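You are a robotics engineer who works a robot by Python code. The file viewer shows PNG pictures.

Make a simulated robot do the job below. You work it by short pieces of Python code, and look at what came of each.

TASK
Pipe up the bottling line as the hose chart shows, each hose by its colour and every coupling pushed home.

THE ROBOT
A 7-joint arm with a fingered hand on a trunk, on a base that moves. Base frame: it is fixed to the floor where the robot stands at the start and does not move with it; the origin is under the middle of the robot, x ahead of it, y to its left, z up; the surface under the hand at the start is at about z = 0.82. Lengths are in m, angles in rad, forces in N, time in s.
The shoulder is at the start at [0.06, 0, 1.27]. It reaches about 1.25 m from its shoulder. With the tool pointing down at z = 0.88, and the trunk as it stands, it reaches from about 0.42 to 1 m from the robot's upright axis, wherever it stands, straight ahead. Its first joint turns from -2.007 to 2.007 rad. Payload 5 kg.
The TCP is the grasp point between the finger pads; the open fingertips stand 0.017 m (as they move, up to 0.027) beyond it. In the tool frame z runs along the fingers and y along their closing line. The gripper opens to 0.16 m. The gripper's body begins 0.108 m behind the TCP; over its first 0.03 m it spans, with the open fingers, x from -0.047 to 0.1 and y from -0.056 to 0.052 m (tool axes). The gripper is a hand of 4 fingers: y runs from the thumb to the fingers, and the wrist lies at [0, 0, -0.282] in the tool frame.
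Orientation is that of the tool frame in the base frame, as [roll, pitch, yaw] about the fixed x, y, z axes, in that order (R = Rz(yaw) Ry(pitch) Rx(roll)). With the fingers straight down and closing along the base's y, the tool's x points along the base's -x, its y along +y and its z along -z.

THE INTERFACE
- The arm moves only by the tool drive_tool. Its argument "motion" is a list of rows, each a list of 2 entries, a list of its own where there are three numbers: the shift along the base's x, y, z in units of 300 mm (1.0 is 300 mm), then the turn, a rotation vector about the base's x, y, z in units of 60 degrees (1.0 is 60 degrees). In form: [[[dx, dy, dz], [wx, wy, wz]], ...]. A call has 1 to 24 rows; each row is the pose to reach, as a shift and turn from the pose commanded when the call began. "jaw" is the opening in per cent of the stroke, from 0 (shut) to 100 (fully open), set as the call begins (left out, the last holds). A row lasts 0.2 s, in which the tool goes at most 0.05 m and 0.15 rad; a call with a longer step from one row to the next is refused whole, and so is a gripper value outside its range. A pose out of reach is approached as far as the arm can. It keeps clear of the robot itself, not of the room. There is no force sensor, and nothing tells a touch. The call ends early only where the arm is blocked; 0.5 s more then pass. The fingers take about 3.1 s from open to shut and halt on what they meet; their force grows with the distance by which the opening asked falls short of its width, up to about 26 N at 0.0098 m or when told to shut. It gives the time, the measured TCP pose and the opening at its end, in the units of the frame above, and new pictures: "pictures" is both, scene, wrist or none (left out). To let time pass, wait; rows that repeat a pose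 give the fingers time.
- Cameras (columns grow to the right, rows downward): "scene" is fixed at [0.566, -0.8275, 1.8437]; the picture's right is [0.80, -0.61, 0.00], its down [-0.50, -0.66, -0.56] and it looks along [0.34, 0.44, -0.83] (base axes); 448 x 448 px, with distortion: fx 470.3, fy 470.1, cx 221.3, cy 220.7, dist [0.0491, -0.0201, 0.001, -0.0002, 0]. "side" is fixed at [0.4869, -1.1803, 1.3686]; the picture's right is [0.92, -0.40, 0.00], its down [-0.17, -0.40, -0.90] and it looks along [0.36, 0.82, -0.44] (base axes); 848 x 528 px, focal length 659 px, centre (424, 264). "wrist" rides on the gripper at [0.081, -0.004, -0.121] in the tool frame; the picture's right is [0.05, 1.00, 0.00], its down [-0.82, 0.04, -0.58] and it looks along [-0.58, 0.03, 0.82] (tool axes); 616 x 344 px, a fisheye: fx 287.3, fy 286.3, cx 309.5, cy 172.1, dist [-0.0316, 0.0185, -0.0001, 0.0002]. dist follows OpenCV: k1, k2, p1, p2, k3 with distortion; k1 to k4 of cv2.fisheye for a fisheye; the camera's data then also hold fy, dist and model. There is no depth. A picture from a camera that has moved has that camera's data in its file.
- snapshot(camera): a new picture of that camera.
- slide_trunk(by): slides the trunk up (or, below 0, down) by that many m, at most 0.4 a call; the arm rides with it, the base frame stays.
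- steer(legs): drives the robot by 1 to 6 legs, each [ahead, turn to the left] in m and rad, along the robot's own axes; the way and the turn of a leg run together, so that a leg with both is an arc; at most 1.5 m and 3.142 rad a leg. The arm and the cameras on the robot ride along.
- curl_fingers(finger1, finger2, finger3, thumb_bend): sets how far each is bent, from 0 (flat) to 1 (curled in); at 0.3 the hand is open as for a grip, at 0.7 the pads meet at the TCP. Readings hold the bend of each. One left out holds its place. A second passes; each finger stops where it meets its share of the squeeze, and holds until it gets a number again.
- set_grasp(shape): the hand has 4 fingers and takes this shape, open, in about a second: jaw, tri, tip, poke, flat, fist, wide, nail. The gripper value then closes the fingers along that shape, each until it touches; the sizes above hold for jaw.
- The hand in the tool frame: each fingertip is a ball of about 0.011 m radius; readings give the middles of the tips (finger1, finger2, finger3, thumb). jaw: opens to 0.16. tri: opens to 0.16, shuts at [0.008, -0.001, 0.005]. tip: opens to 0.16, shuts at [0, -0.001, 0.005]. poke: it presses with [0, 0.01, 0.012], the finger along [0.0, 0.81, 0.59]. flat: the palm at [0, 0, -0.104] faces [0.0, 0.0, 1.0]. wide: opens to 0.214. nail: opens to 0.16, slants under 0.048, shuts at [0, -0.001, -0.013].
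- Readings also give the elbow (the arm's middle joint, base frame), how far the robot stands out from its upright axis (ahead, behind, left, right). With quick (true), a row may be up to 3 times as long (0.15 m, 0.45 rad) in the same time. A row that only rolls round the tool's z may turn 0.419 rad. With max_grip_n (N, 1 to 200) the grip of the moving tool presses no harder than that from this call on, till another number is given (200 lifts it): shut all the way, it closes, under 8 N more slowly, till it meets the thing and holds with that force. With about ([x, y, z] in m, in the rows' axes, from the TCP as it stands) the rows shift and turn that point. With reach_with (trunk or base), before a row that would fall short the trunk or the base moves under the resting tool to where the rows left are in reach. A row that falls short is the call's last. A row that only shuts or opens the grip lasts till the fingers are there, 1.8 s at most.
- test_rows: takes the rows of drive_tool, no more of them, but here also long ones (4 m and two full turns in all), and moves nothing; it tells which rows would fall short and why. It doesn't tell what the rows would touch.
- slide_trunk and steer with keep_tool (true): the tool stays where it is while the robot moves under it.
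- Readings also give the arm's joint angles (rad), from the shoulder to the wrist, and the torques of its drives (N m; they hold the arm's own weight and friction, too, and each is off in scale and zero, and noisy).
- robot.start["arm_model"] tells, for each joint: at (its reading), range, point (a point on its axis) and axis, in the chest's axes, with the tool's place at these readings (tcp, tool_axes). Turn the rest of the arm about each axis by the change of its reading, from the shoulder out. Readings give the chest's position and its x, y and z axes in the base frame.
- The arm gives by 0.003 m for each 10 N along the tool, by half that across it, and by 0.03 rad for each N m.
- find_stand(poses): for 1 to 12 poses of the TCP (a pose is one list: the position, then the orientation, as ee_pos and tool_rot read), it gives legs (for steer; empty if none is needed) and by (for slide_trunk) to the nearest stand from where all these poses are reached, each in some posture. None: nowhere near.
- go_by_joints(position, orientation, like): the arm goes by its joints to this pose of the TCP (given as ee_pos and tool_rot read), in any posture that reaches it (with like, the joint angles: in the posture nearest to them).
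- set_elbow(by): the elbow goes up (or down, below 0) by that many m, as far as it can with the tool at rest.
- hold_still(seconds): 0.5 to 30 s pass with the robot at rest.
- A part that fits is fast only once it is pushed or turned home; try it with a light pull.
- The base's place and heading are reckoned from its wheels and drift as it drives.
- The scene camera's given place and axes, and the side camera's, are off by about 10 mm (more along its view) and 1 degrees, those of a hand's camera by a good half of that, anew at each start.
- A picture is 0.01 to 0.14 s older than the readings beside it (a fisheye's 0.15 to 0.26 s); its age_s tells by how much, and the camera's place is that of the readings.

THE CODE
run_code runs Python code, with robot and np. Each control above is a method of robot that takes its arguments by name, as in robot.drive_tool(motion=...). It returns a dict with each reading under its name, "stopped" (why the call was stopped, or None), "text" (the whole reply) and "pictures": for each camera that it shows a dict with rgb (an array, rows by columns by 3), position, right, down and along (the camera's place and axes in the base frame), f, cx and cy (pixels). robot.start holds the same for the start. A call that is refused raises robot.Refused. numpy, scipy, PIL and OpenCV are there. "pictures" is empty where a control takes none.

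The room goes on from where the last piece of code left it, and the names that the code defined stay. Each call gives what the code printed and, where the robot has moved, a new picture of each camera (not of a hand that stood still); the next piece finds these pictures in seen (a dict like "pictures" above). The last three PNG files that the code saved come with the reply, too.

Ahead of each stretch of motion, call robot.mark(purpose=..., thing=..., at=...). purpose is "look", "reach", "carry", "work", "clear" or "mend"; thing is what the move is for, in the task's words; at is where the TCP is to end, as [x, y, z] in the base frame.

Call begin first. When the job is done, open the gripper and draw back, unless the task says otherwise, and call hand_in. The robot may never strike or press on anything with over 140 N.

Request:
begin()

```text
The code runs in /workdir/runs/start0.
t: 0.0
ee_pos: [0.5164, -0.4268, 1.1392]
tool_rot: [-3.138, 0.0, 3.141]
grip_width: 0.1598
shape: jaw
bend: [0.3, 0.3, 0.3, 0.3]
fingertips: [[0.03, 0.0903, 0.0069], [-0.0005, 0.0896, 0.0073], [-0.0289, 0.0899, 0.0066], [0.0001, -0.0921, 0.0039]]
joint angles: [1.164, 0.504, 0.531, 1.861, -0.328, 0.864, -2.042]
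joint torques: [-0.52, -25.6, 4.84, -19.03, -0.1, 0.21, -0.13]
elbow: [0.1899, -0.2457, 1.689]
trunk travel left (down, up): [-0.625, 0.365]
robot x, y, heading: [0.0016, -0.0021, 0.002]
stands out: [0.585, 0.31, 0.35, 0.535]
chest position: [-0.0007, -0.0007, 1.2706]
chest axes: [[1.0, 0.0, 0.0], [0.0, 1.0, 0.0001], [0.0, -0.0001, 1.0]]
at 0 s; pictures: scene, wrist, side
```

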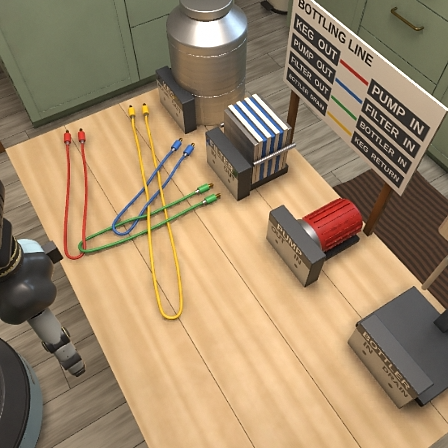

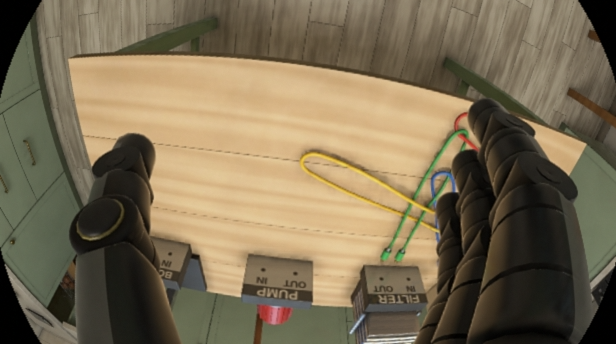

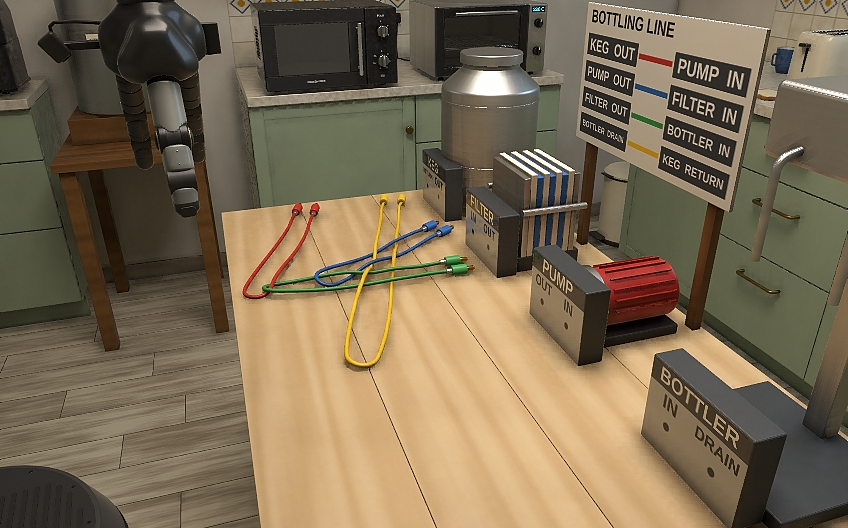

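```python
import cv2, numpy as np
from PIL import Image
print(robot.start.keys())
for k,v in robot.start['pictures'].items():
    print(k,{a:(b if a!='rgb' else b.shape) for a,b in v.items()})
print(robot.start['arm_model'])
P0=robot.start['pictures']
def crop(p,x0,y0,x1,y1,s,name):
    im=p['rgb'] if isinstance(p,dict) else p
    c=im[y0:y1,x0:x1]
    c=cv2.resize(c,None,fx=s,fy=s,interpolation=cv2.INTER_CUBIC)
    Image.fromarray(c).save(name)
crop(P0['side'],230,130,600,380,3,'a.png')
crop(P0['scene'],40,50,320,340,4,'b.png')
crop(P0['side'],510,200,848,528,3,'c.png')
```

```text
dict_keys(['stopped', 'text', 't', 'ee_pos', 'tool_rot', 'grip_width', 'shape', 'bend', 'fingertips', 'joint angles', 'joint torques', 'elbow', 'trunk travel left (down, up)', 'robot x, y, heading', 'stands out', 'chest position', 'chest axes', 'pictures', 'arm_model'])
scene {'position': array([ 0.566 , -0.8275,  1.8437]), 'right': array([ 0.7956, -0.6058,  0.    ]), 'down': array([-0.5036, -0.6614, -0.5558]), 'along': array([ 0.3367,  0.4422, -0.8313]), 'f': 470.3, 'cx': 221.3, 'cy': 220.7, 'fy': 470.1, 'dist': array([ 0.0491, -0.0201,  0.001 , -0.0002,  0.    ]), 'model': 'radial', 'age_s': 0.058, 'rgb': (448, 448, 3)}
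wrist {'position': array([ 0.4375, -0.4332,  1.2601]), 'right': array([-5.210e-02,  9.987e-01, -6.000e-04]), 'down': array([0.8157, 0.0428, 0.5768]), 'along': array([ 0.5761,  0.0296, -0.8169]), 'f': 287.3, 'cx': 309.5, 'cy': 172.1, 'fy': 286.3, 'dist': array([-0.0316,  0.0185, -0.0001,  0.0002]), 'model': 'fisheye', 'age_s': 0.182, 'rgb': (344, 616, 3)}
side {'position': array([ 0.4869, -1.1803,  1.3686]), 'right': array([ 0.917 , -0.3988,  0.    ]), 'down': array([-0.1747, -0.4017, -0.8989]), 'along': array([ 0.3585,  0.8243, -0.4381]), 'f': 659.1, 'cx': 424.0, 'cy': 264.0, 'age_s': 0.093, 'rgb': (528, 848, 3)}
{'at': [1.16466, 0.50388, 0.53093, 1.86052, -0.32865, 0.86376, -2.04256], 'range': [[-1.95477, 1.95477], [-0.31416, 2.70526], [-2.56563, 2.56563], [0.03491, 2.56563], [-2.86234, 2.86234], [-2.00713, 2.00713], [-3.00197, 3.00197]], 'point': [[0.0599, 0.0001, -0.0999], [0.0599, 0.0002, 0.0001], [0.0885, -0.0663, 0.1312], [0.1881, -0.2426, 0.4193], [0.3053, -0.3181, 0.3547], [0.5175, -0.4267, 0.1513], [0.5175, -0.4268, 0.0813]], 'axis': [[0.0, -0.0001, -1.0], [0.9187, 0.395, 0.0], [0.1907, -0.4435, 0.8758], [0.617, 0.7481, 0.2445], [0.6773, -0.3465, -0.6491], [0.4545, 0.8907, -0.0012], [0.0001, -0.0014, -1.0]], 'slides': [False, False, False, False, False, False, False], 'tcp': [0.5175, -0.427, -0.1304], 'tool_axes': [[-1.0, 0.0001, -0.0001], [0.0001, 1.0, -0.0014], [0.0001, -0.0014, -1.0]]}
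at 0 s; pictures: a.png, b.png, c.png
```

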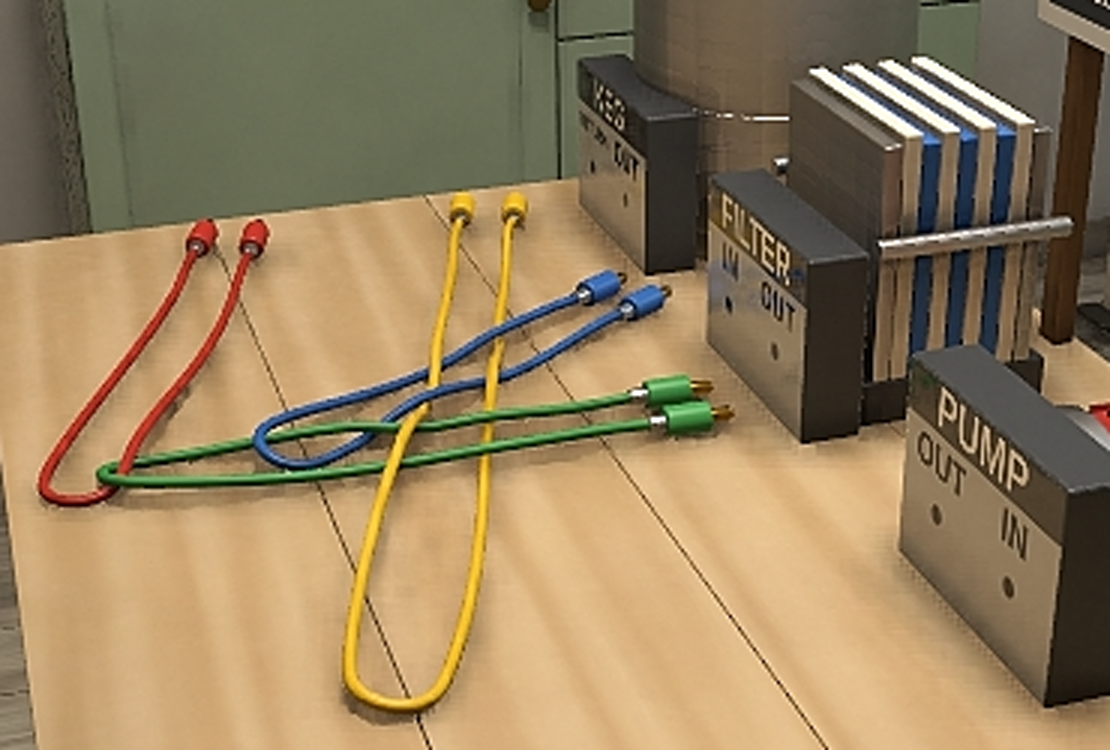

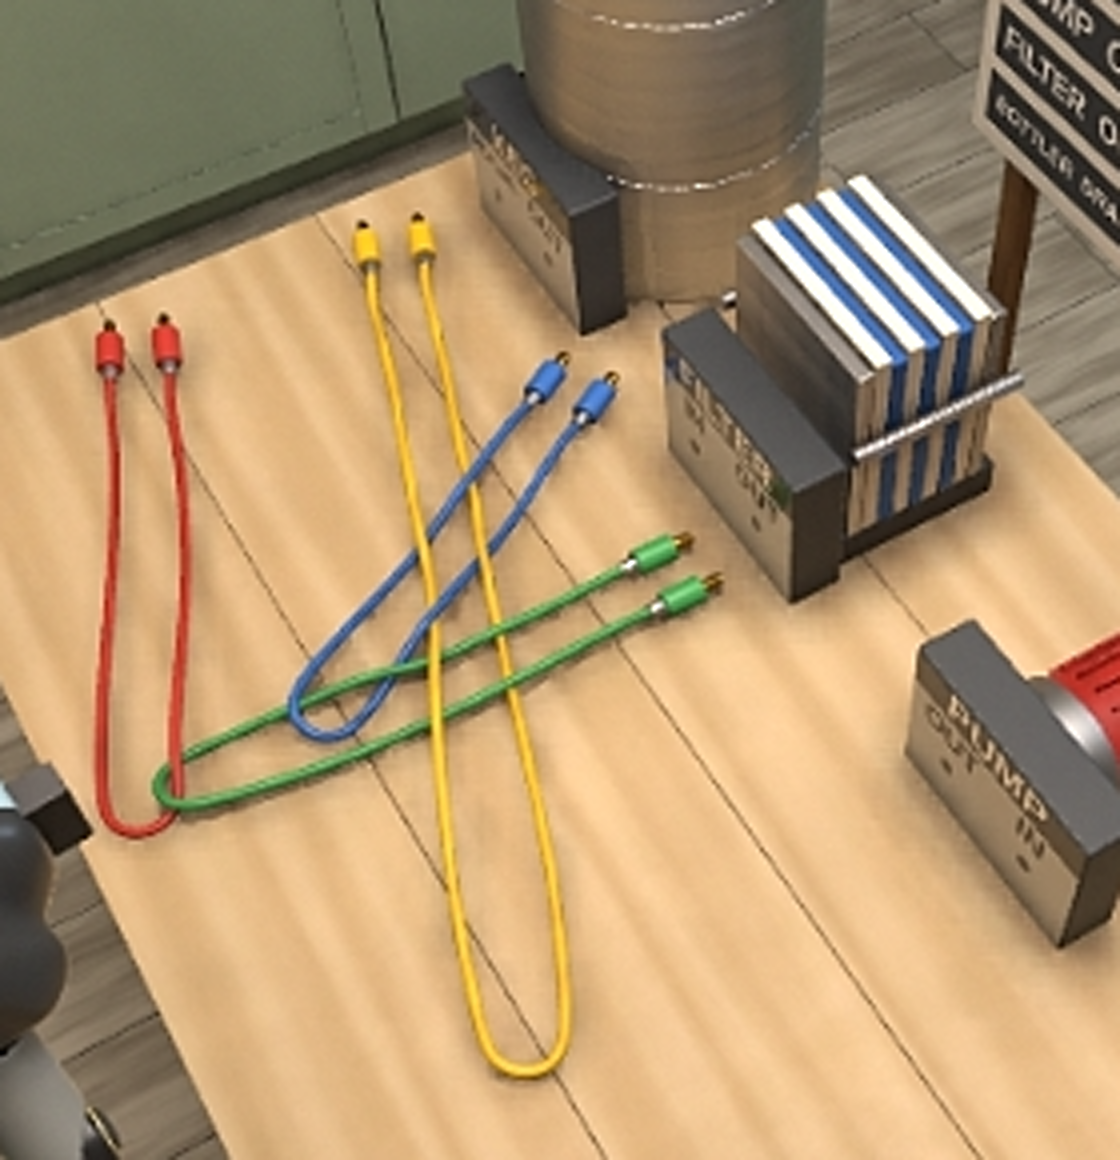

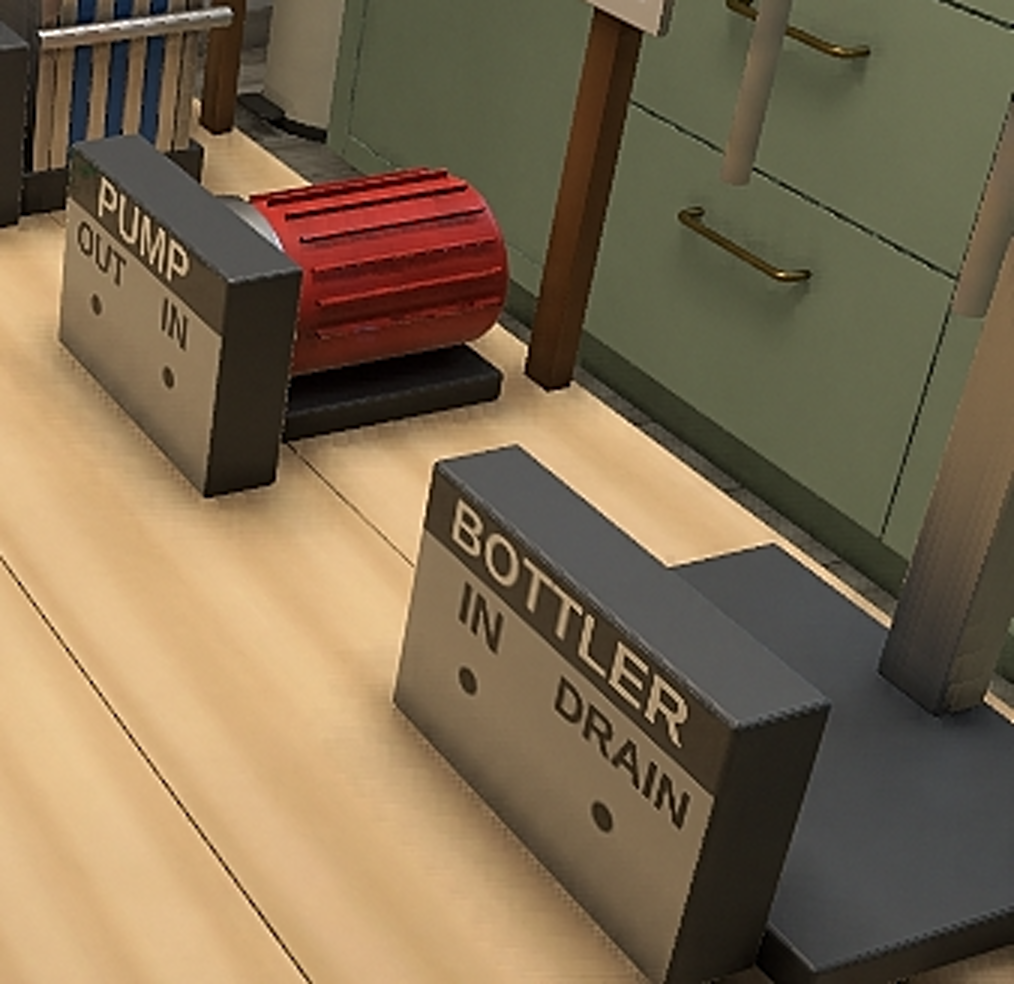

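```python
crop(P0['side'],560,0,790,230,4,'a.png')
crop(P0['wrist'],130,90,500,344,4,'b.png')
crop(P0['side'],400,130,530,290,7,'c.png')
```

```text
at 0 s; pictures: a.png, b.png, c.png
```

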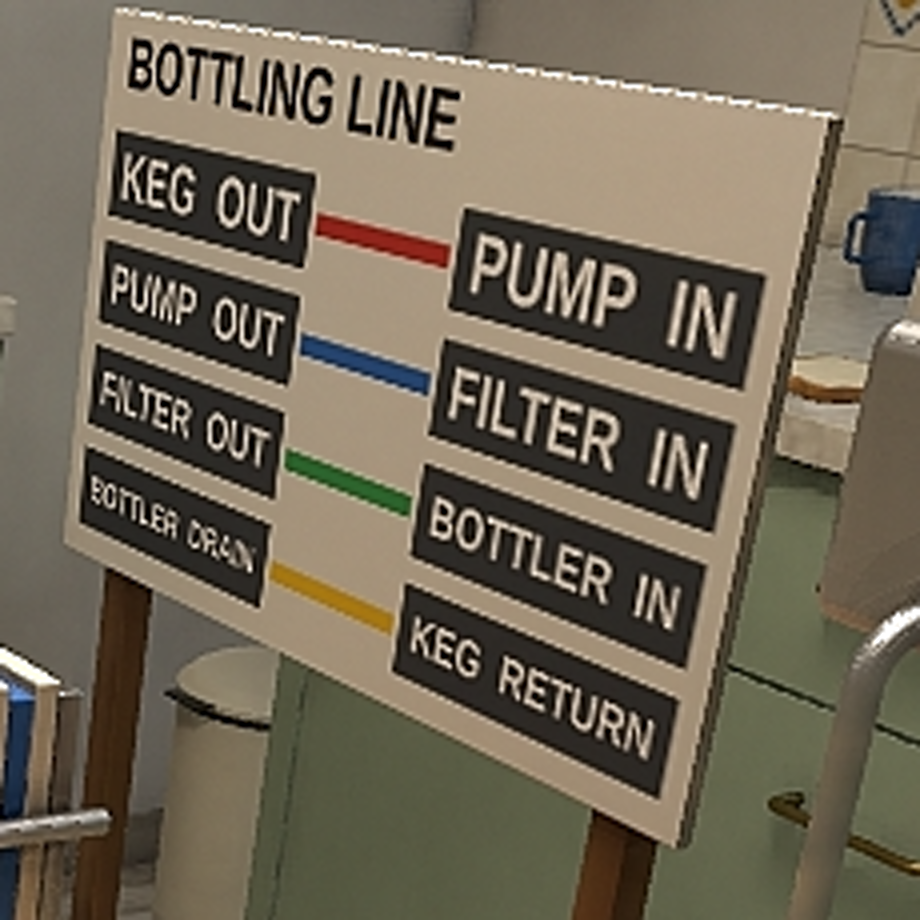

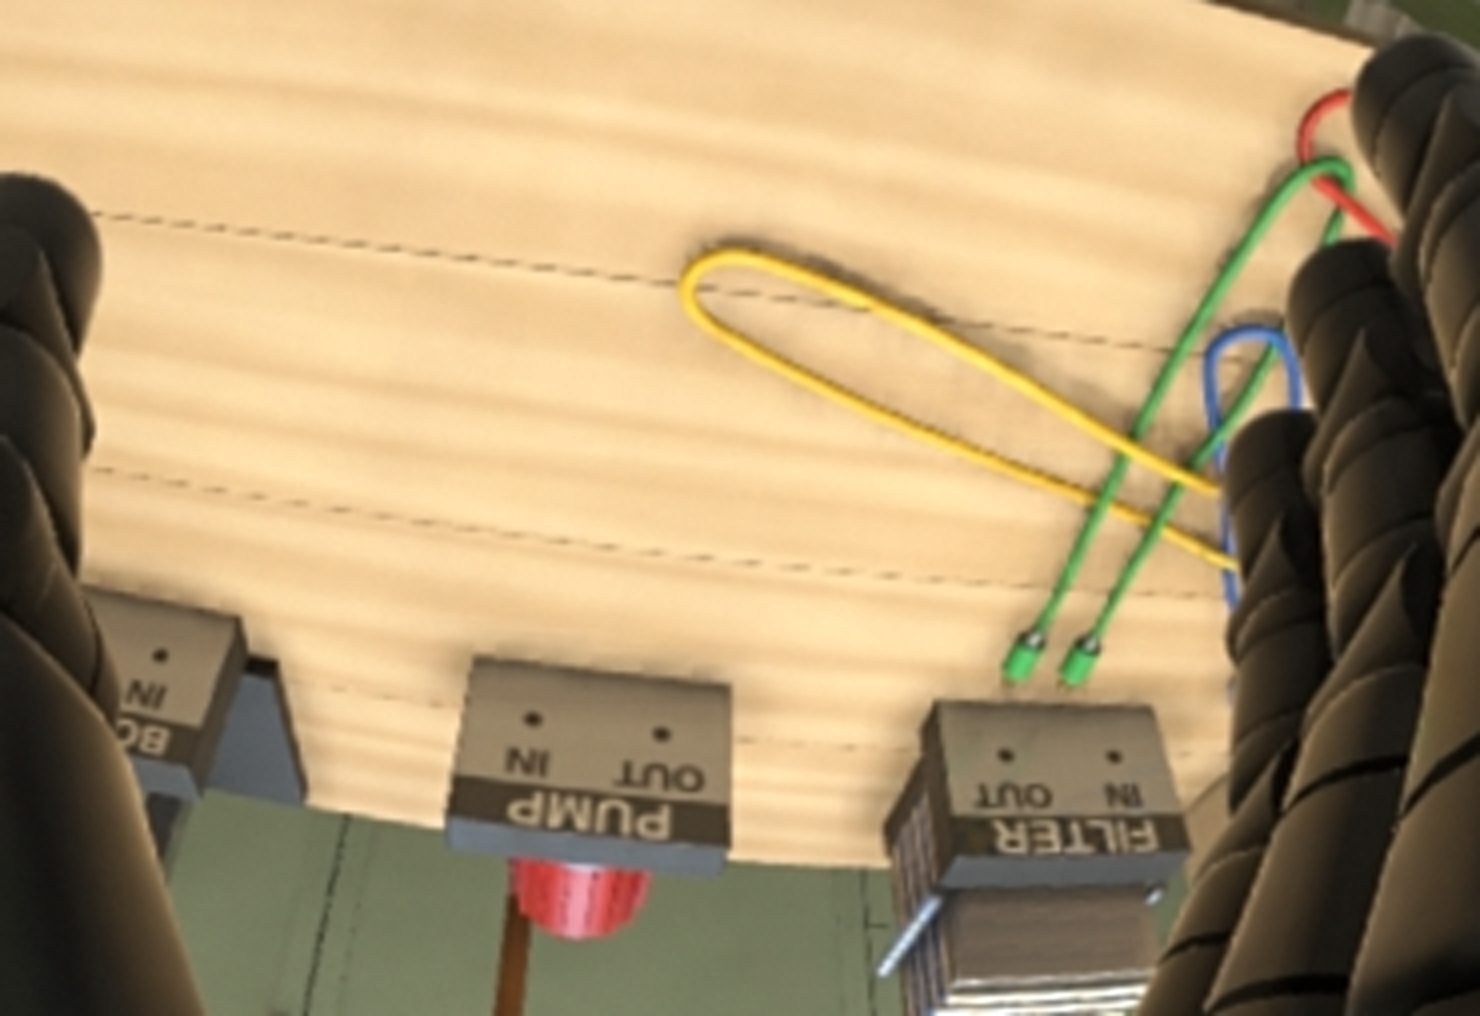

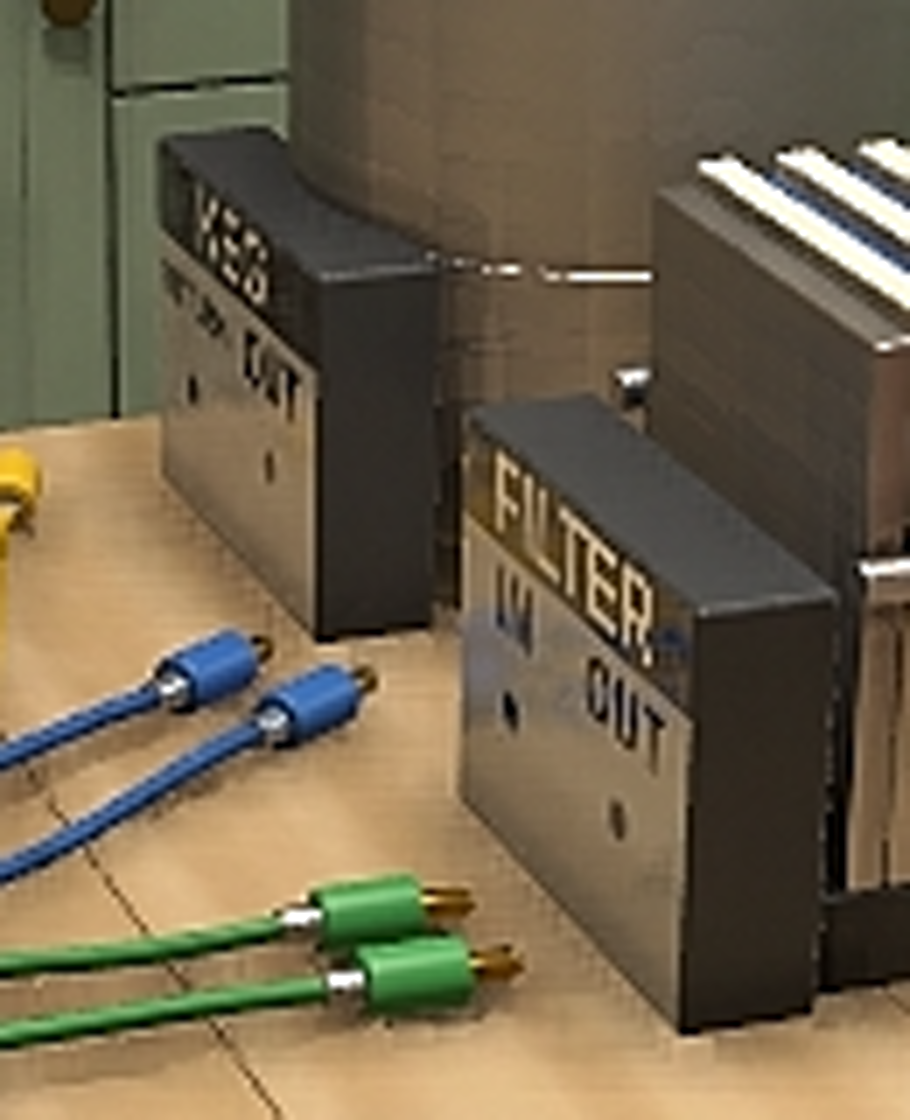

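```python
from scipy.spatial.transform import Rotation as Rot
from scipy.optimize import least_squares
def camR(p): return np.array([p['right'],p['down'],p['along']])  # world->cam
def proj(p,X):
    X=np.atleast_2d(np.array(X,float))
    c=(X-p['position'])@camR(p).T
    fx=p['f'];fy=p.get('fy',fx)
    m=p.get('model')
    if m=='fisheye':
        r=np.hypot(c[:,0],c[:,1]);th=np.arctan2(r,c[:,2]);k=p['dist']
        td=th*(1+k[0]*th**2+k[1]*th**4+k[2]*th**6+k[3]*th**8)
        s=td/np.maximum(r,1e-12);x=c[:,0]*s;y=c[:,1]*s
    else:
        x=c[:,0]/c[:,2];y=c[:,1]/c[:,2]
        if m=='radial':
            k1,k2,p1,p2,k3=p['dist'];r2=x*x+y*y;g=1+k1*r2+k2*r2*r2+k3*r2**3
            x,y=x*g+2*p1*x*y+p2*(r2+2*x*x),y*g+p1*(r2+2*y*y)+2*p2*x*y
    return np.stack([fx*x+p['cx'],fy*y+p['cy']],1)
def ray(p,uv):
    fx=p['f'];fy=p.get('fy',fx);x=(uv[0]-p['cx'])/fx;y=(uv[1]-p['cy'])/fy
    m=p.get('model')
    if m=='fisheye':
        td=np.hypot(x,y);th=td;k=p['dist']
        for i in range(20): th=td/(1+k[0]*th**2+k[1]*th**4+k[2]*th**6+k[3]*th**8)
        d=np.array([np.sin(th)*x/max(td,1e-12),np.sin(th)*y/max(td,1e-12),np.cos(th)])
    else:
        if m=='radial':
            k1,k2,p1,p2,k3=p['dist'];x0,y0=x,y
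            for i in range(20):
                r2=x*x+y*y;g=1+k1*r2+k2*r2*r2+k3*r2**3
                x,y=(x0-2*p1*x*y-p2*(r2+2*x*x))/g,(y0-p1*(r2+2*y*y)-2*p2*x*y)/g
        d=np.array([x,y,1.]);d/=np.linalg.norm(d)
    d=camR(p).T@d
    return d/np.linalg.norm(d)
def onz(p,uv,z):
    d=ray(p,uv);return p['position']+d*(z-p['position'][2])/d[2]
def tri(obs):
    A=np.zeros((3,3));b=np.zeros(3)
    for p,uv in obs:
        d=ray(p,uv);M=np.eye(3)-np.outer(d,d);A+=M;b+=M@p['position']
    X=np.linalg.solve(A,b)
    return X,[np.round(proj(p,X)[0]-uv,1) for p,uv in obs]
def gcrop(p,x0,y0,x1,y1,s,name=None,pts=None,step=10,gain=1):
    im=p['rgb']
    x0=max(0,int(x0));y0=max(0,int(y0));x1=min(im.shape[1],int(x1));y1=min(im.shape[0],int(y1))
    c=cv2.resize(im[y0:y1,x0:x1],None,fx=s,fy=s,interpolation=cv2.INTER_CUBIC)
    if gain!=1: c=(255*(c/255.)**(1/gain)).astype(np.uint8)
    c=np.ascontiguousarray(c)
    if step:
      for x in range((x0//step+1)*step,x1,step):
        X=int((x-x0+.5)*s);cv2.line(c,(X,0),(X,8),(0,255,255),1);cv2.putText(c,str(x),(X-12,20),0,0.38,(0,255,255),1)
      for y in range((y0//step+1)*step,y1,step):
        Y=int((y-y0+.5)*s);cv2.line(c,(0,Y),(8,Y),(0,255,255),1);cv2.putText(c,str(y),(10,Y+4),0,0.38,(0,255,255),1)
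    if pts is not None:
        for u,v in pts:
            cv2.drawMarker(c,(int((u-x0+.5)*s),int((v-y0+.5)*s)),(255,0,255),0,9,1)
    if name: Image.fromarray(c).save(name)
    return c
def uc(X,Y,x0,y0,s): return np.array([x0+(X+.5)/s-.5,y0+(Y+.5)/s-.5])
gcrop(P0['scene'],255,190,448,420,5,'a.png')
gcrop(P0['scene'],140,55,270,215,7,'b.png')
def darkc(p,uv,r=3):
    g=p['rgb'].astype(float).mean(2);u,v=int(round(uv[0])),int(round(uv[1]))
    w=g[v-r:v+r+1,u-r:u+r+1];bg=np.median(np.r_[w[0],w[-1],w[:,0],w[:,-1]])
    d=np.clip(bg-w-0.25*(bg-w.min()),0,None);yy,xx=np.mgrid[v-r:v+r+1,u-r:u+r+1]
    return np.array([(d*xx).sum()/d.sum(),(d*yy).sum()/d.sum()])
```

```text
at 0 s; pictures: a.png, b.png
```

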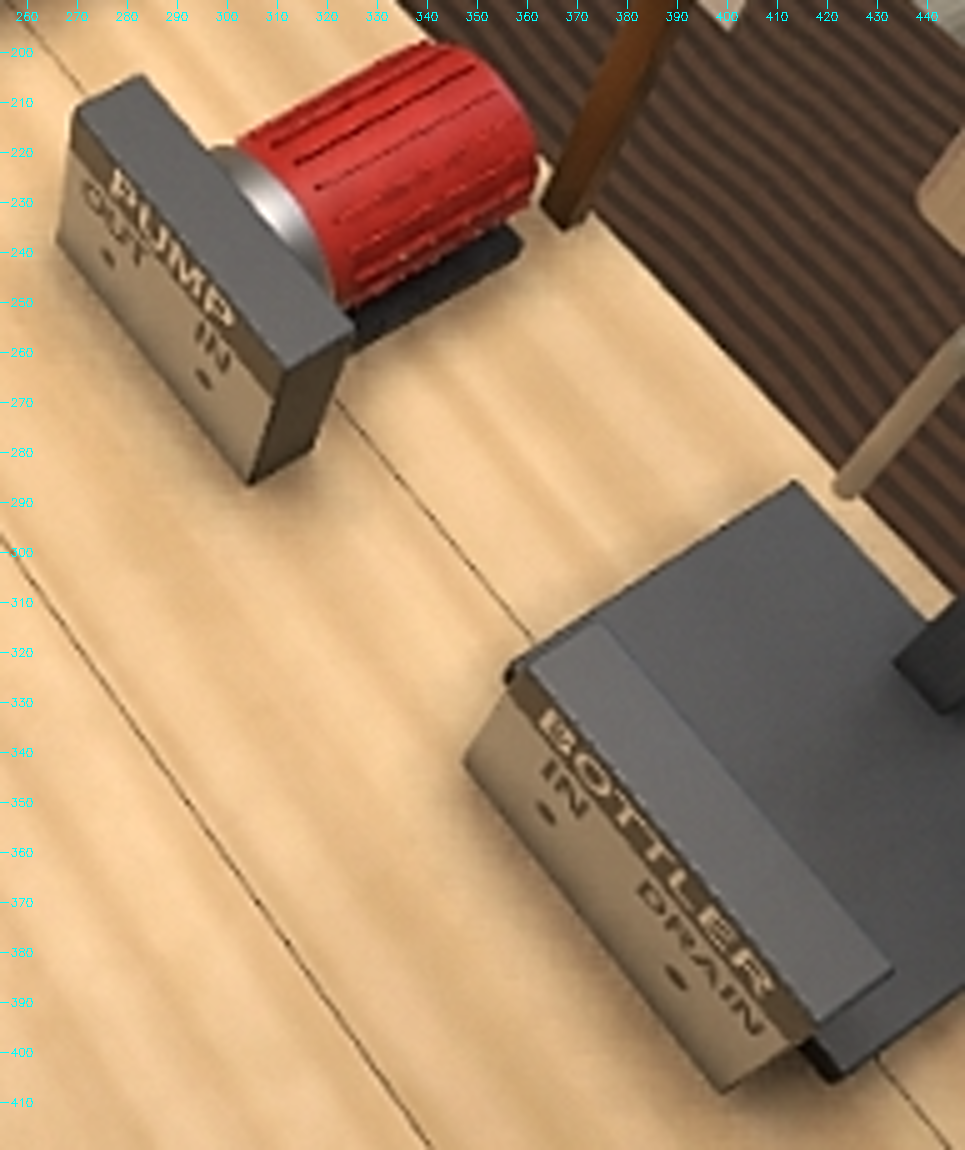

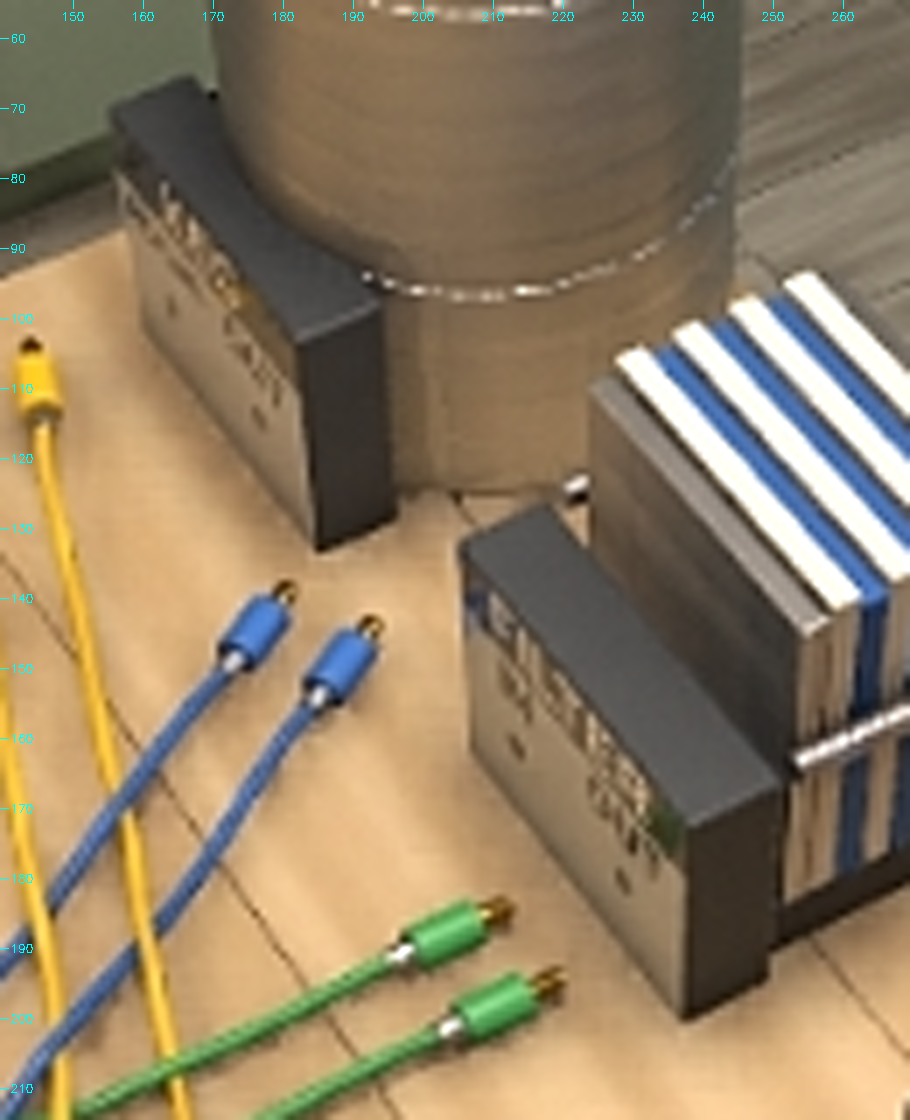

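```python
sc,sd,w0=P0['scene'],P0['side'],P0['wrist']
A=lambda X,Y:uc(X,Y,255,190,5); B=lambda X,Y:uc(X,Y,140,55,7)
C=lambda X,Y:uc(X,Y,510,200,3); D=lambda X,Y:uc(X,Y,400,130,7); W=lambda X,Y:uc(X,Y,130,90,4)
F={
'keg_ret':dict(sc=darkc(sc,B(171,306),2),sd=darkc(sd,D(192,389),2)),
'keg_out':dict(sc=darkc(sc,B(260,417),2),sd=darkc(sd,D(269,465),3)),
'fil_in':dict(sc=darkc(sc,B(517,745),3),sd=darkc(sd,D(511,709),3),w0=darkc(w0,W(1113,755),4)),
'fil_out':dict(sc=darkc(sc,B(623,880),3),sd=darkc(sd,D(618,820),4),w0=darkc(w0,W(1005,754),4)),
'pump_out':dict(sc=darkc(sc,A(108,257),3),sd=darkc(sd,C(96,304),5),w0=darkc(w0,W(661,734),4)),
'pump_in':dict(sc=darkc(sc,A(205,380),3),sd=darkc(sd,C(168,377),5),w0=darkc(w0,W(533,718),4)),
'bot_in':dict(sc=darkc(sc,A(546,814),4),sd=darkc(sd,C(468,681),6),w0=darkc(w0,W(160,655),4)),
'bot_drain':dict(sc=darkc(sc,A(676,977),4),sd=darkc(sd,C(602,817),7)),
'keg_br':dict(sc=B(317,551),sd=D(316,640)),
'keg_tr':dict(sc=B(298,342),sd=D(320,277)),
'keg_tl':dict(sc=B(109,108),sd=D(160,140)),
'fil_br':dict(sc=B(684,1021),sd=D(680,1035),w0=W(936,701)),
'fil_bl':dict(sc=B(470,752),sd=D(461,795),w0=W(1153,706)),
'fil_tr':dict(sc=B(688,825),sd=D(697,612),w0=W(951,853)),
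'fil_tl':dict(sc=B(459,543),sd=D(467,412),w0=W(1190,848)),
'pump_br':dict(sc=A(249,486),sd=C(205,497),w0=W(474,657)),
'pump_bl':dict(sc=A(56,240),sd=C(59,341),w0=W(731,685)),
'pump_tr':dict(sc=A(285,371),sd=C(229,281),w0=W(446,816)),
'pump_tl':dict(sc=A(75,106),sd=C(72,144),w0=W(730,846)),
'bot_bl':dict(sc=A(464,764),sd=C(393,704),w0=W(240,616)),
'bot_tl':dict(sc=A(526,661),sd=C(435,463)),
'bot_tr':dict(sc=A(823,1020),sd=C(736,727)),
'g1':dict(sc=B(443,933),sd=D(368,908),w0=W(1079,666)),
'g2':dict(sc=B(494,1006),sd=D(416,975),w0=W(1021,663)),
'b1':dict(sc=B(255,628),sd=D(210,670)),
'b2':dict(sc=B(342,663),sd=D(312,704)),
}
E=lambda X,Y:uc(X,Y,230,130,3); G=lambda X,Y:uc(X,Y,40,50,4)
F['y1']=dict(sc=G(367,245),sd=E(463,206));F['y2']=dict(sc=G(421,237),sd=E(515,205))
F['r1']=dict(sc=G(109,351),sd=E(202,236));F['r2']=dict(sc=G(166,344),sd=E(254,237))
cams=dict(sc=sc,sd=sd,w0=w0)
for k,o in F.items():
    X,r=tri([(cams[c],uv) for c,uv in o.items()]);print(k,np.round(X,4),r)
```

```text
keg_ret [1.0859 0.1563 0.8611] [array([-3. ,  0.9]), array([ 4. , -0.6])]
keg_out [1.0804 0.0799 0.8606] [array([-3.4,  1.1]), array([ 4.6, -0.7])]
fil_in [ 1.0525 -0.1381  0.8641] [array([-3. ,  1.8]), array([4.5, 0.2]), array([0.9, 1.1])]
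fil_out [ 1.0448 -0.2157  0.8642] [array([-3.3,  2.1]), array([5.1, 0.2]), array([1. , 1.3])]
pump_out [ 1.0205 -0.4352  0.8666] [array([-3.9,  2.4]), array([5.9, 0.6]), array([1.2, 2. ])]
pump_in [ 1.0124 -0.5124  0.867 ] [array([-4.4,  2.6]), array([6.5, 0.9]), array([1.2, 2.3])]
bot_in [ 0.985  -0.7484  0.8694] [array([-5.2,  2.1]), array([7.5, 2.2]), array([0.9, 2.6])]
bot_drain [ 0.9807 -0.8227  0.8721] [array([-5.3,  0.5]), array([10.3, -0.9])]
keg_br [1.0765 0.0374 0.8171] [array([-3.,  1.]), array([ 4.2, -0.6])]
keg_tr [1.0742 0.0334 0.9378] [array([-3.2,  1. ]), array([ 4.4, -0.7])]
keg_tl [1.0939 0.2014 0.9335] [array([-3.,  1.]), array([ 3.9, -0.6])]
fil_br [ 1.0431 -0.257   0.8202] [array([-3.3,  2.1]), array([5.1, 0.2]), array([1. , 1.4])]
fil_bl [ 1.0603 -0.0951  0.8182] [array([-3.1,  1.5]), array([4.3, 0.5]), array([0.6, 1.1])]
fil_tr [ 1.0395 -0.2605  0.9405] [array([-3.1,  3.1]), array([5.5, 0.2]), array([2. , 1.9])]
fil_tl [ 1.059  -0.0964  0.9373] [array([-3. ,  2.2]), array([ 5., -0.]), array([1.3, 1. ])]
pump_br [ 1.009  -0.554   0.8247] [array([-4.3,  2.4]), array([6.3, 0.9]), array([1.1, 2.2])]
pump_bl [ 1.0279 -0.3928  0.8205] [array([-3.6,  2.2]), array([5.4, 0.5]), array([1. , 1.7])]
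pump_tr [ 1.0073 -0.5543  0.9426] [array([-4.4,  2.2]), array([6.6, 0.7]), array([1., 2.])]
pump_tl [ 1.0266 -0.3935  0.9404] [array([-3.9,  2.7]), array([6.3, 0.1]), array([1.4, 1.8])]
bot_bl [ 0.9922 -0.7081  0.8242] [array([-5.1,  2.1]), array([7.4, 1.9]), array([0.9, 2.5])]
bot_tl [ 0.9942 -0.7055  0.9442] [array([-5. ,  0.8]), array([ 8.9, -1.3])]
bot_tr [ 0.9777 -0.8638  0.9462] [array([-6.2,  0.3]), array([12.2, -1.2])]
g1 [ 0.9917 -0.174   0.8311] [array([-2.7,  1.9]), array([ 4.4, -0.2]), array([1. , 0.8])]
g2 [ 0.9864 -0.2144  0.831 ] [array([-2.7,  2.1]), array([ 4.7, -0.5]), array([1.1, 0.7])]
b1 [1.027  0.0097 0.8255] [array([-2.9,  0.9]), array([ 4.1, -0.6])]
b2 [ 1.0438 -0.0288  0.8265] [array([-3.,  1.]), array([ 4.3, -0.6])]
y1 [0.9967 0.2081 0.8238] [array([-2.8,  0.9]), array([ 3.7, -0.5])]
y2 [1.0333 0.1885 0.826 ] [array([-2.8,  0.9]), array([ 3.7, -0.5])]
r1 [0.7899 0.2265 0.8233] [array([-2.4,  0.8]), array([ 3.1, -0.2])]
r2 [0.8258 0.2074 0.8238] [array([-2.5,  0.8]), array([ 3.3, -0.3])]
at 0 s; pictures: none, as the robot has not moved
```

```python
def toolR(r): return Rot.from_euler('xyz',r['tool_rot']).as_matrix()
def adj(p,d,local=False):
    q=dict(p);R=camR(p)
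    if local:
        q['position']=p['position']+R.T@d[:3]; R2=Rot.from_rotvec(d[3:6]).as_matrix().T@R
    else:
        q['position']=p['position']+d[:3]; R2=R@Rot.from_rotvec(d[3:6]).as_matrix().T
    q['right'],q['down'],q['along']=R2
    return q
PORTS=['keg_ret','keg_out','fil_in','fil_out','pump_out','pump_in','bot_in','bot_drain']
def BA(F,cams,verbose=True,sig=None):
    names=list(F);X0=np.array([tri([(cams[c],uv) for c,uv in F[k].items()])[0] for k in names])
    wn=[c for c in cams if c[0]=='w']
    def unpack(x):
        cs={'sc':adj(cams['sc'],x[0:6]),'sd':adj(cams['sd'],x[6:12])}
        for i,c in enumerate(wn): cs[c]=adj(adj(cams[c],x[12:18],True),x[21+6*i:27+6*i])
        return cs,x[21+6*len(wn):].reshape(-1,3)
    def res(x):
        cs,X=unpack(x);r=[]
        for i,k in enumerate(names):
            s=0.25 if k in PORTS else 0.6
            for c,uv in F[k].items(): r+=list((proj(cs[c],X[i])[0]-uv)/s)
            if k[-3:] in('_br','_bl'): r.append((X[i,2]-x[18])/0.0005)
            if k[-3:] in('_tr','_tl'): r.append((X[i,2]-x[19])/0.0005)
            if k in PORTS: r.append((X[i,2]-x[20])/0.0003)
        r+=list(x[0:3]/0.008)+list(x[3:6]/0.012)+list(x[6:9]/0.008)+list(x[9:12]/0.012)+list(x[12:15]/0.004)+list(x[15:18]/0.007)
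        for i in range(len(wn)): r+=list(x[21+6*i:24+6*i]/0.0007)+list(x[24+6*i:27+6*i]/0.002)
        r.append((x[18]-0.82)/0.004)
        return np.array(r)
    x0=np.r_[np.zeros(18),0.82,0.94,0.865,np.zeros(6*len(wn)),X0.ravel()]
    s=least_squares(res,x0,loss='soft_l1',f_scale=2.5)
    cs,X=unpack(s.x)
    if verbose:
        print(np.round(s.x[:21],4),s.cost)
        for i,k in enumerate(names): print(k,np.round(X[i],4),[tuple(np.round(proj(cs[c],X[i])[0]-uv,1).tolist()) for c,uv in F[k].items()])
    return cs,dict(zip(names,X)),s.x
CS,PT,bx=BA(F,cams)
```

```text
[-4.600e-03  4.000e-04 -8.300e-03  4.100e-03  7.600e-03  4.000e-04
  1.500e-03 -1.110e-02  1.800e-03  5.200e-03  6.700e-03 -1.800e-03
  2.400e-03  7.000e-04  5.000e-04 -1.500e-03  2.000e-04 -1.400e-03
  8.215e-01  9.404e-01  8.660e-01] 20.890041485056937
keg_ret [1.0759 0.1458 0.8661] [(-0.0, -0.1), (-0.0, 0.1)]
keg_out [1.0696 0.0692 0.866 ] [(-0.4, 0.2), (0.3, -0.2)]
fil_in [ 1.0458 -0.1407  0.8661] [(0.2, -0.3), (-0.2, 0.2), (-0.1, -0.0)]
fil_out [ 1.0381 -0.2178  0.866 ] [(-0.0, -0.0), (-0.0, -0.0), (-0.1, 0.0)]
pump_out [ 1.0156 -0.4352  0.866 ] [(-0.0, 0.1), (0.0, -0.0), (0.0, 0.0)]
pump_in [ 1.0078 -0.5121  0.866 ] [(-0.3, 0.2), (0.2, -0.0), (0.0, 0.2)]
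bot_in [ 0.9823 -0.748   0.8662] [(0.4, -0.3), (-0.2, 0.2), (0.0, -0.0)]
bot_drain [ 0.9752 -0.8239  0.866 ] [(-0.1, 0.1), (0.1, -0.1)]
keg_br [1.0666 0.0288 0.8215] [(0.0, 0.0), (-0.0, -0.1)]
keg_tr [1.0657 0.0255 0.9405] [(-0.0, -0.2), (0.0, 0.3)]
keg_tl [1.0826 0.1865 0.9404] [(0.1, 0.1), (-0.0, -0.2)]
fil_br [ 1.0367 -0.2583  0.8215] [(-0.0, 0.1), (0.1, -0.1), (0.0, -0.2)]
fil_bl [ 1.0527 -0.0987  0.8215] [(-0.1, -0.4), (-0.2, 0.3), (-0.3, 0.1)]
fil_tr [ 1.0344 -0.2612  0.9405] [(0.3, 0.6), (0.1, 0.5), (1.0, 0.5)]
fil_tl [ 1.0513 -0.1008  0.9403] [(-0.0, 0.1), (-0.1, 0.0), (0.1, 0.4)]
pump_br [ 1.0055 -0.5528  0.8217] [(-0.0, 0.0), (0.2, 0.2), (0.4, -0.3)]
pump_bl [ 1.0219 -0.3936  0.8214] [(0.1, 0.1), (-0.1, -0.5), (-0.3, -0.1)]
pump_tr [ 1.0041 -0.5537  0.9405] [(0.2, -0.6), (-0.1, 0.2), (-0.2, -0.3)]
pump_tl [ 1.0214 -0.3941  0.9403] [(-0.2, 0.2), (0.1, -0.2), (-0.0, 0.1)]
bot_bl [ 0.9885 -0.7075  0.8215] [(-0.2, -0.0), (0.1, -0.1), (-0.1, -0.1)]
bot_tl [ 0.9884 -0.7075  0.9403] [(0.1, 0.2), (-0.1, -0.2)]
bot_tr [ 0.9722 -0.8655  0.9404] [(-0.3, 0.1), (0.2, -0.1)]
g1 [ 0.9851 -0.1764  0.8334] [(0.5, -0.0), (-0.1, -0.3), (0.0, -0.5)]
g2 [ 0.9802 -0.2162  0.8325] [(0.6, 0.1), (-0.0, -0.5), (0.1, -0.8)]
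b1 [1.0179 0.002  0.8296] [(0.1, -0.0), (-0.1, 0.0)]
b2 [ 1.0347 -0.0358  0.8299] [(0.0, -0.0), (-0.0, 0.0)]
y1 [0.9867 0.1965 0.8307] [(0.0, -0.0), (-0.0, 0.0)]
y2 [1.0232 0.1773 0.8323] [(0.1, -0.0), (-0.1, 0.0)]
r1 [0.7817 0.2144 0.8323] [(0.3, -0.1), (-0.3, 0.0)]
r2 [0.8174 0.1957 0.8323] [(0.2, -0.1), (-0.2, 0.0)]
at 0 s; pictures: none, as the robot has not moved
```

```python
ZT=0.8215
def ortho(p,x0,x1,y0,y1,z,res=0.001,name=None,grid=0.1):
    xs=np.arange(x1,x0,-res);ys=np.arange(y1,y0,-res)
    XX,YY=np.meshgrid(xs,ys,indexing='ij')
    uv=proj(p,np.stack([XX.ravel(),YY.ravel(),np.full(XX.size,z)],1)).reshape(XX.shape+(2,)).astype(np.float32)
    im=cv2.remap(p['rgb'],uv[...,0],uv[...,1],cv2.INTER_CUBIC)
    if grid:
        for x in np.arange(np.ceil(x0/grid)*grid,x1,grid):
            r=int((x1-x)/res);cv2.line(im,(0,r),(12,r),(0,255,255),1);cv2.putText(im,'%.2f'%x,(14,r+4),0,0.4,(0,90,255),1)
            for y in np.arange(np.ceil(y0/grid)*grid,y1,grid):
                c=int((y1-y)/res);cv2.drawMarker(im,(c,r),(0,90,255),0,5,1)
        for y in np.arange(np.ceil(y0/grid)*grid,y1,grid):
            c=int((y1-y)/res);cv2.line(im,(c,0),(c,12),(0,255,255),1);cv2.putText(im,'%.2f'%y,(c-15,24),0,0.4,(0,90,255),1)
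    if name: Image.fromarray(im).save(name)
    return im
ortho(CS['sc'],0.45,1.35,-1.0,0.4,0.826,0.001,'a.png')
def panelview(p,c,t,res=0.0002,w=0.09,h0=-0.05,h1=0.08):
    us=np.arange(w,-w,-res);vs=np.arange(h1,h0,-res);V,U=np.meshgrid(vs,us,indexing='ij')
    X=c+U.reshape(-1,1)*t+V.reshape(-1,1)*np.array([0,0,1.])
    uv=proj(p,X).reshape(U.shape+(2,)).astype(np.float32)
    return cv2.remap(p['rgb'],uv[...,0],uv[...,1],cv2.INTER_CUBIC)
t=PT['keg_ret']-PT['bot_drain'];t/=np.linalg.norm(t);print(t,np.arctan2(t[0],t[1]))
Image.fromarray(panelview(CS['sd'],(PT['bot_in']+PT['bot_drain'])/2,t)).save('b.png')
for k in PORTS: print(k,(PT[k]-PT['keg_ret'])@np.array([t[1],-t[0],0]),(PT[k]-PT['keg_ret'])@t)
a=gcrop(sc,55,215,135,275,9,step=0);b=gcrop(sd,235,250,355,310,6,step=0)
Image.fromarray(np.vstack([a,b])).save('c.png')
```

```text
[1.03295424e-01 9.94650714e-01 1.08775330e-04] 0.10348000546836392
keg_ret 0.0 0.0
keg_out 0.0016311179919584688 -0.07686415826475063
fil_in -0.0003293288616068703 -0.28811112910742254
fil_out -9.779613606588184e-05 -0.3656411902850503
pump_out 5.093246590210403e-05 -0.5841379356828765
pump_in 0.00022973750174718475 -0.6614046916951161
bot_in -0.0007829923747533991 -0.8986855529022173
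bot_drain -1.0131218459372448e-17 -0.9749265752873919
at 0 s; pictures: a.png, b.png, c.png
```

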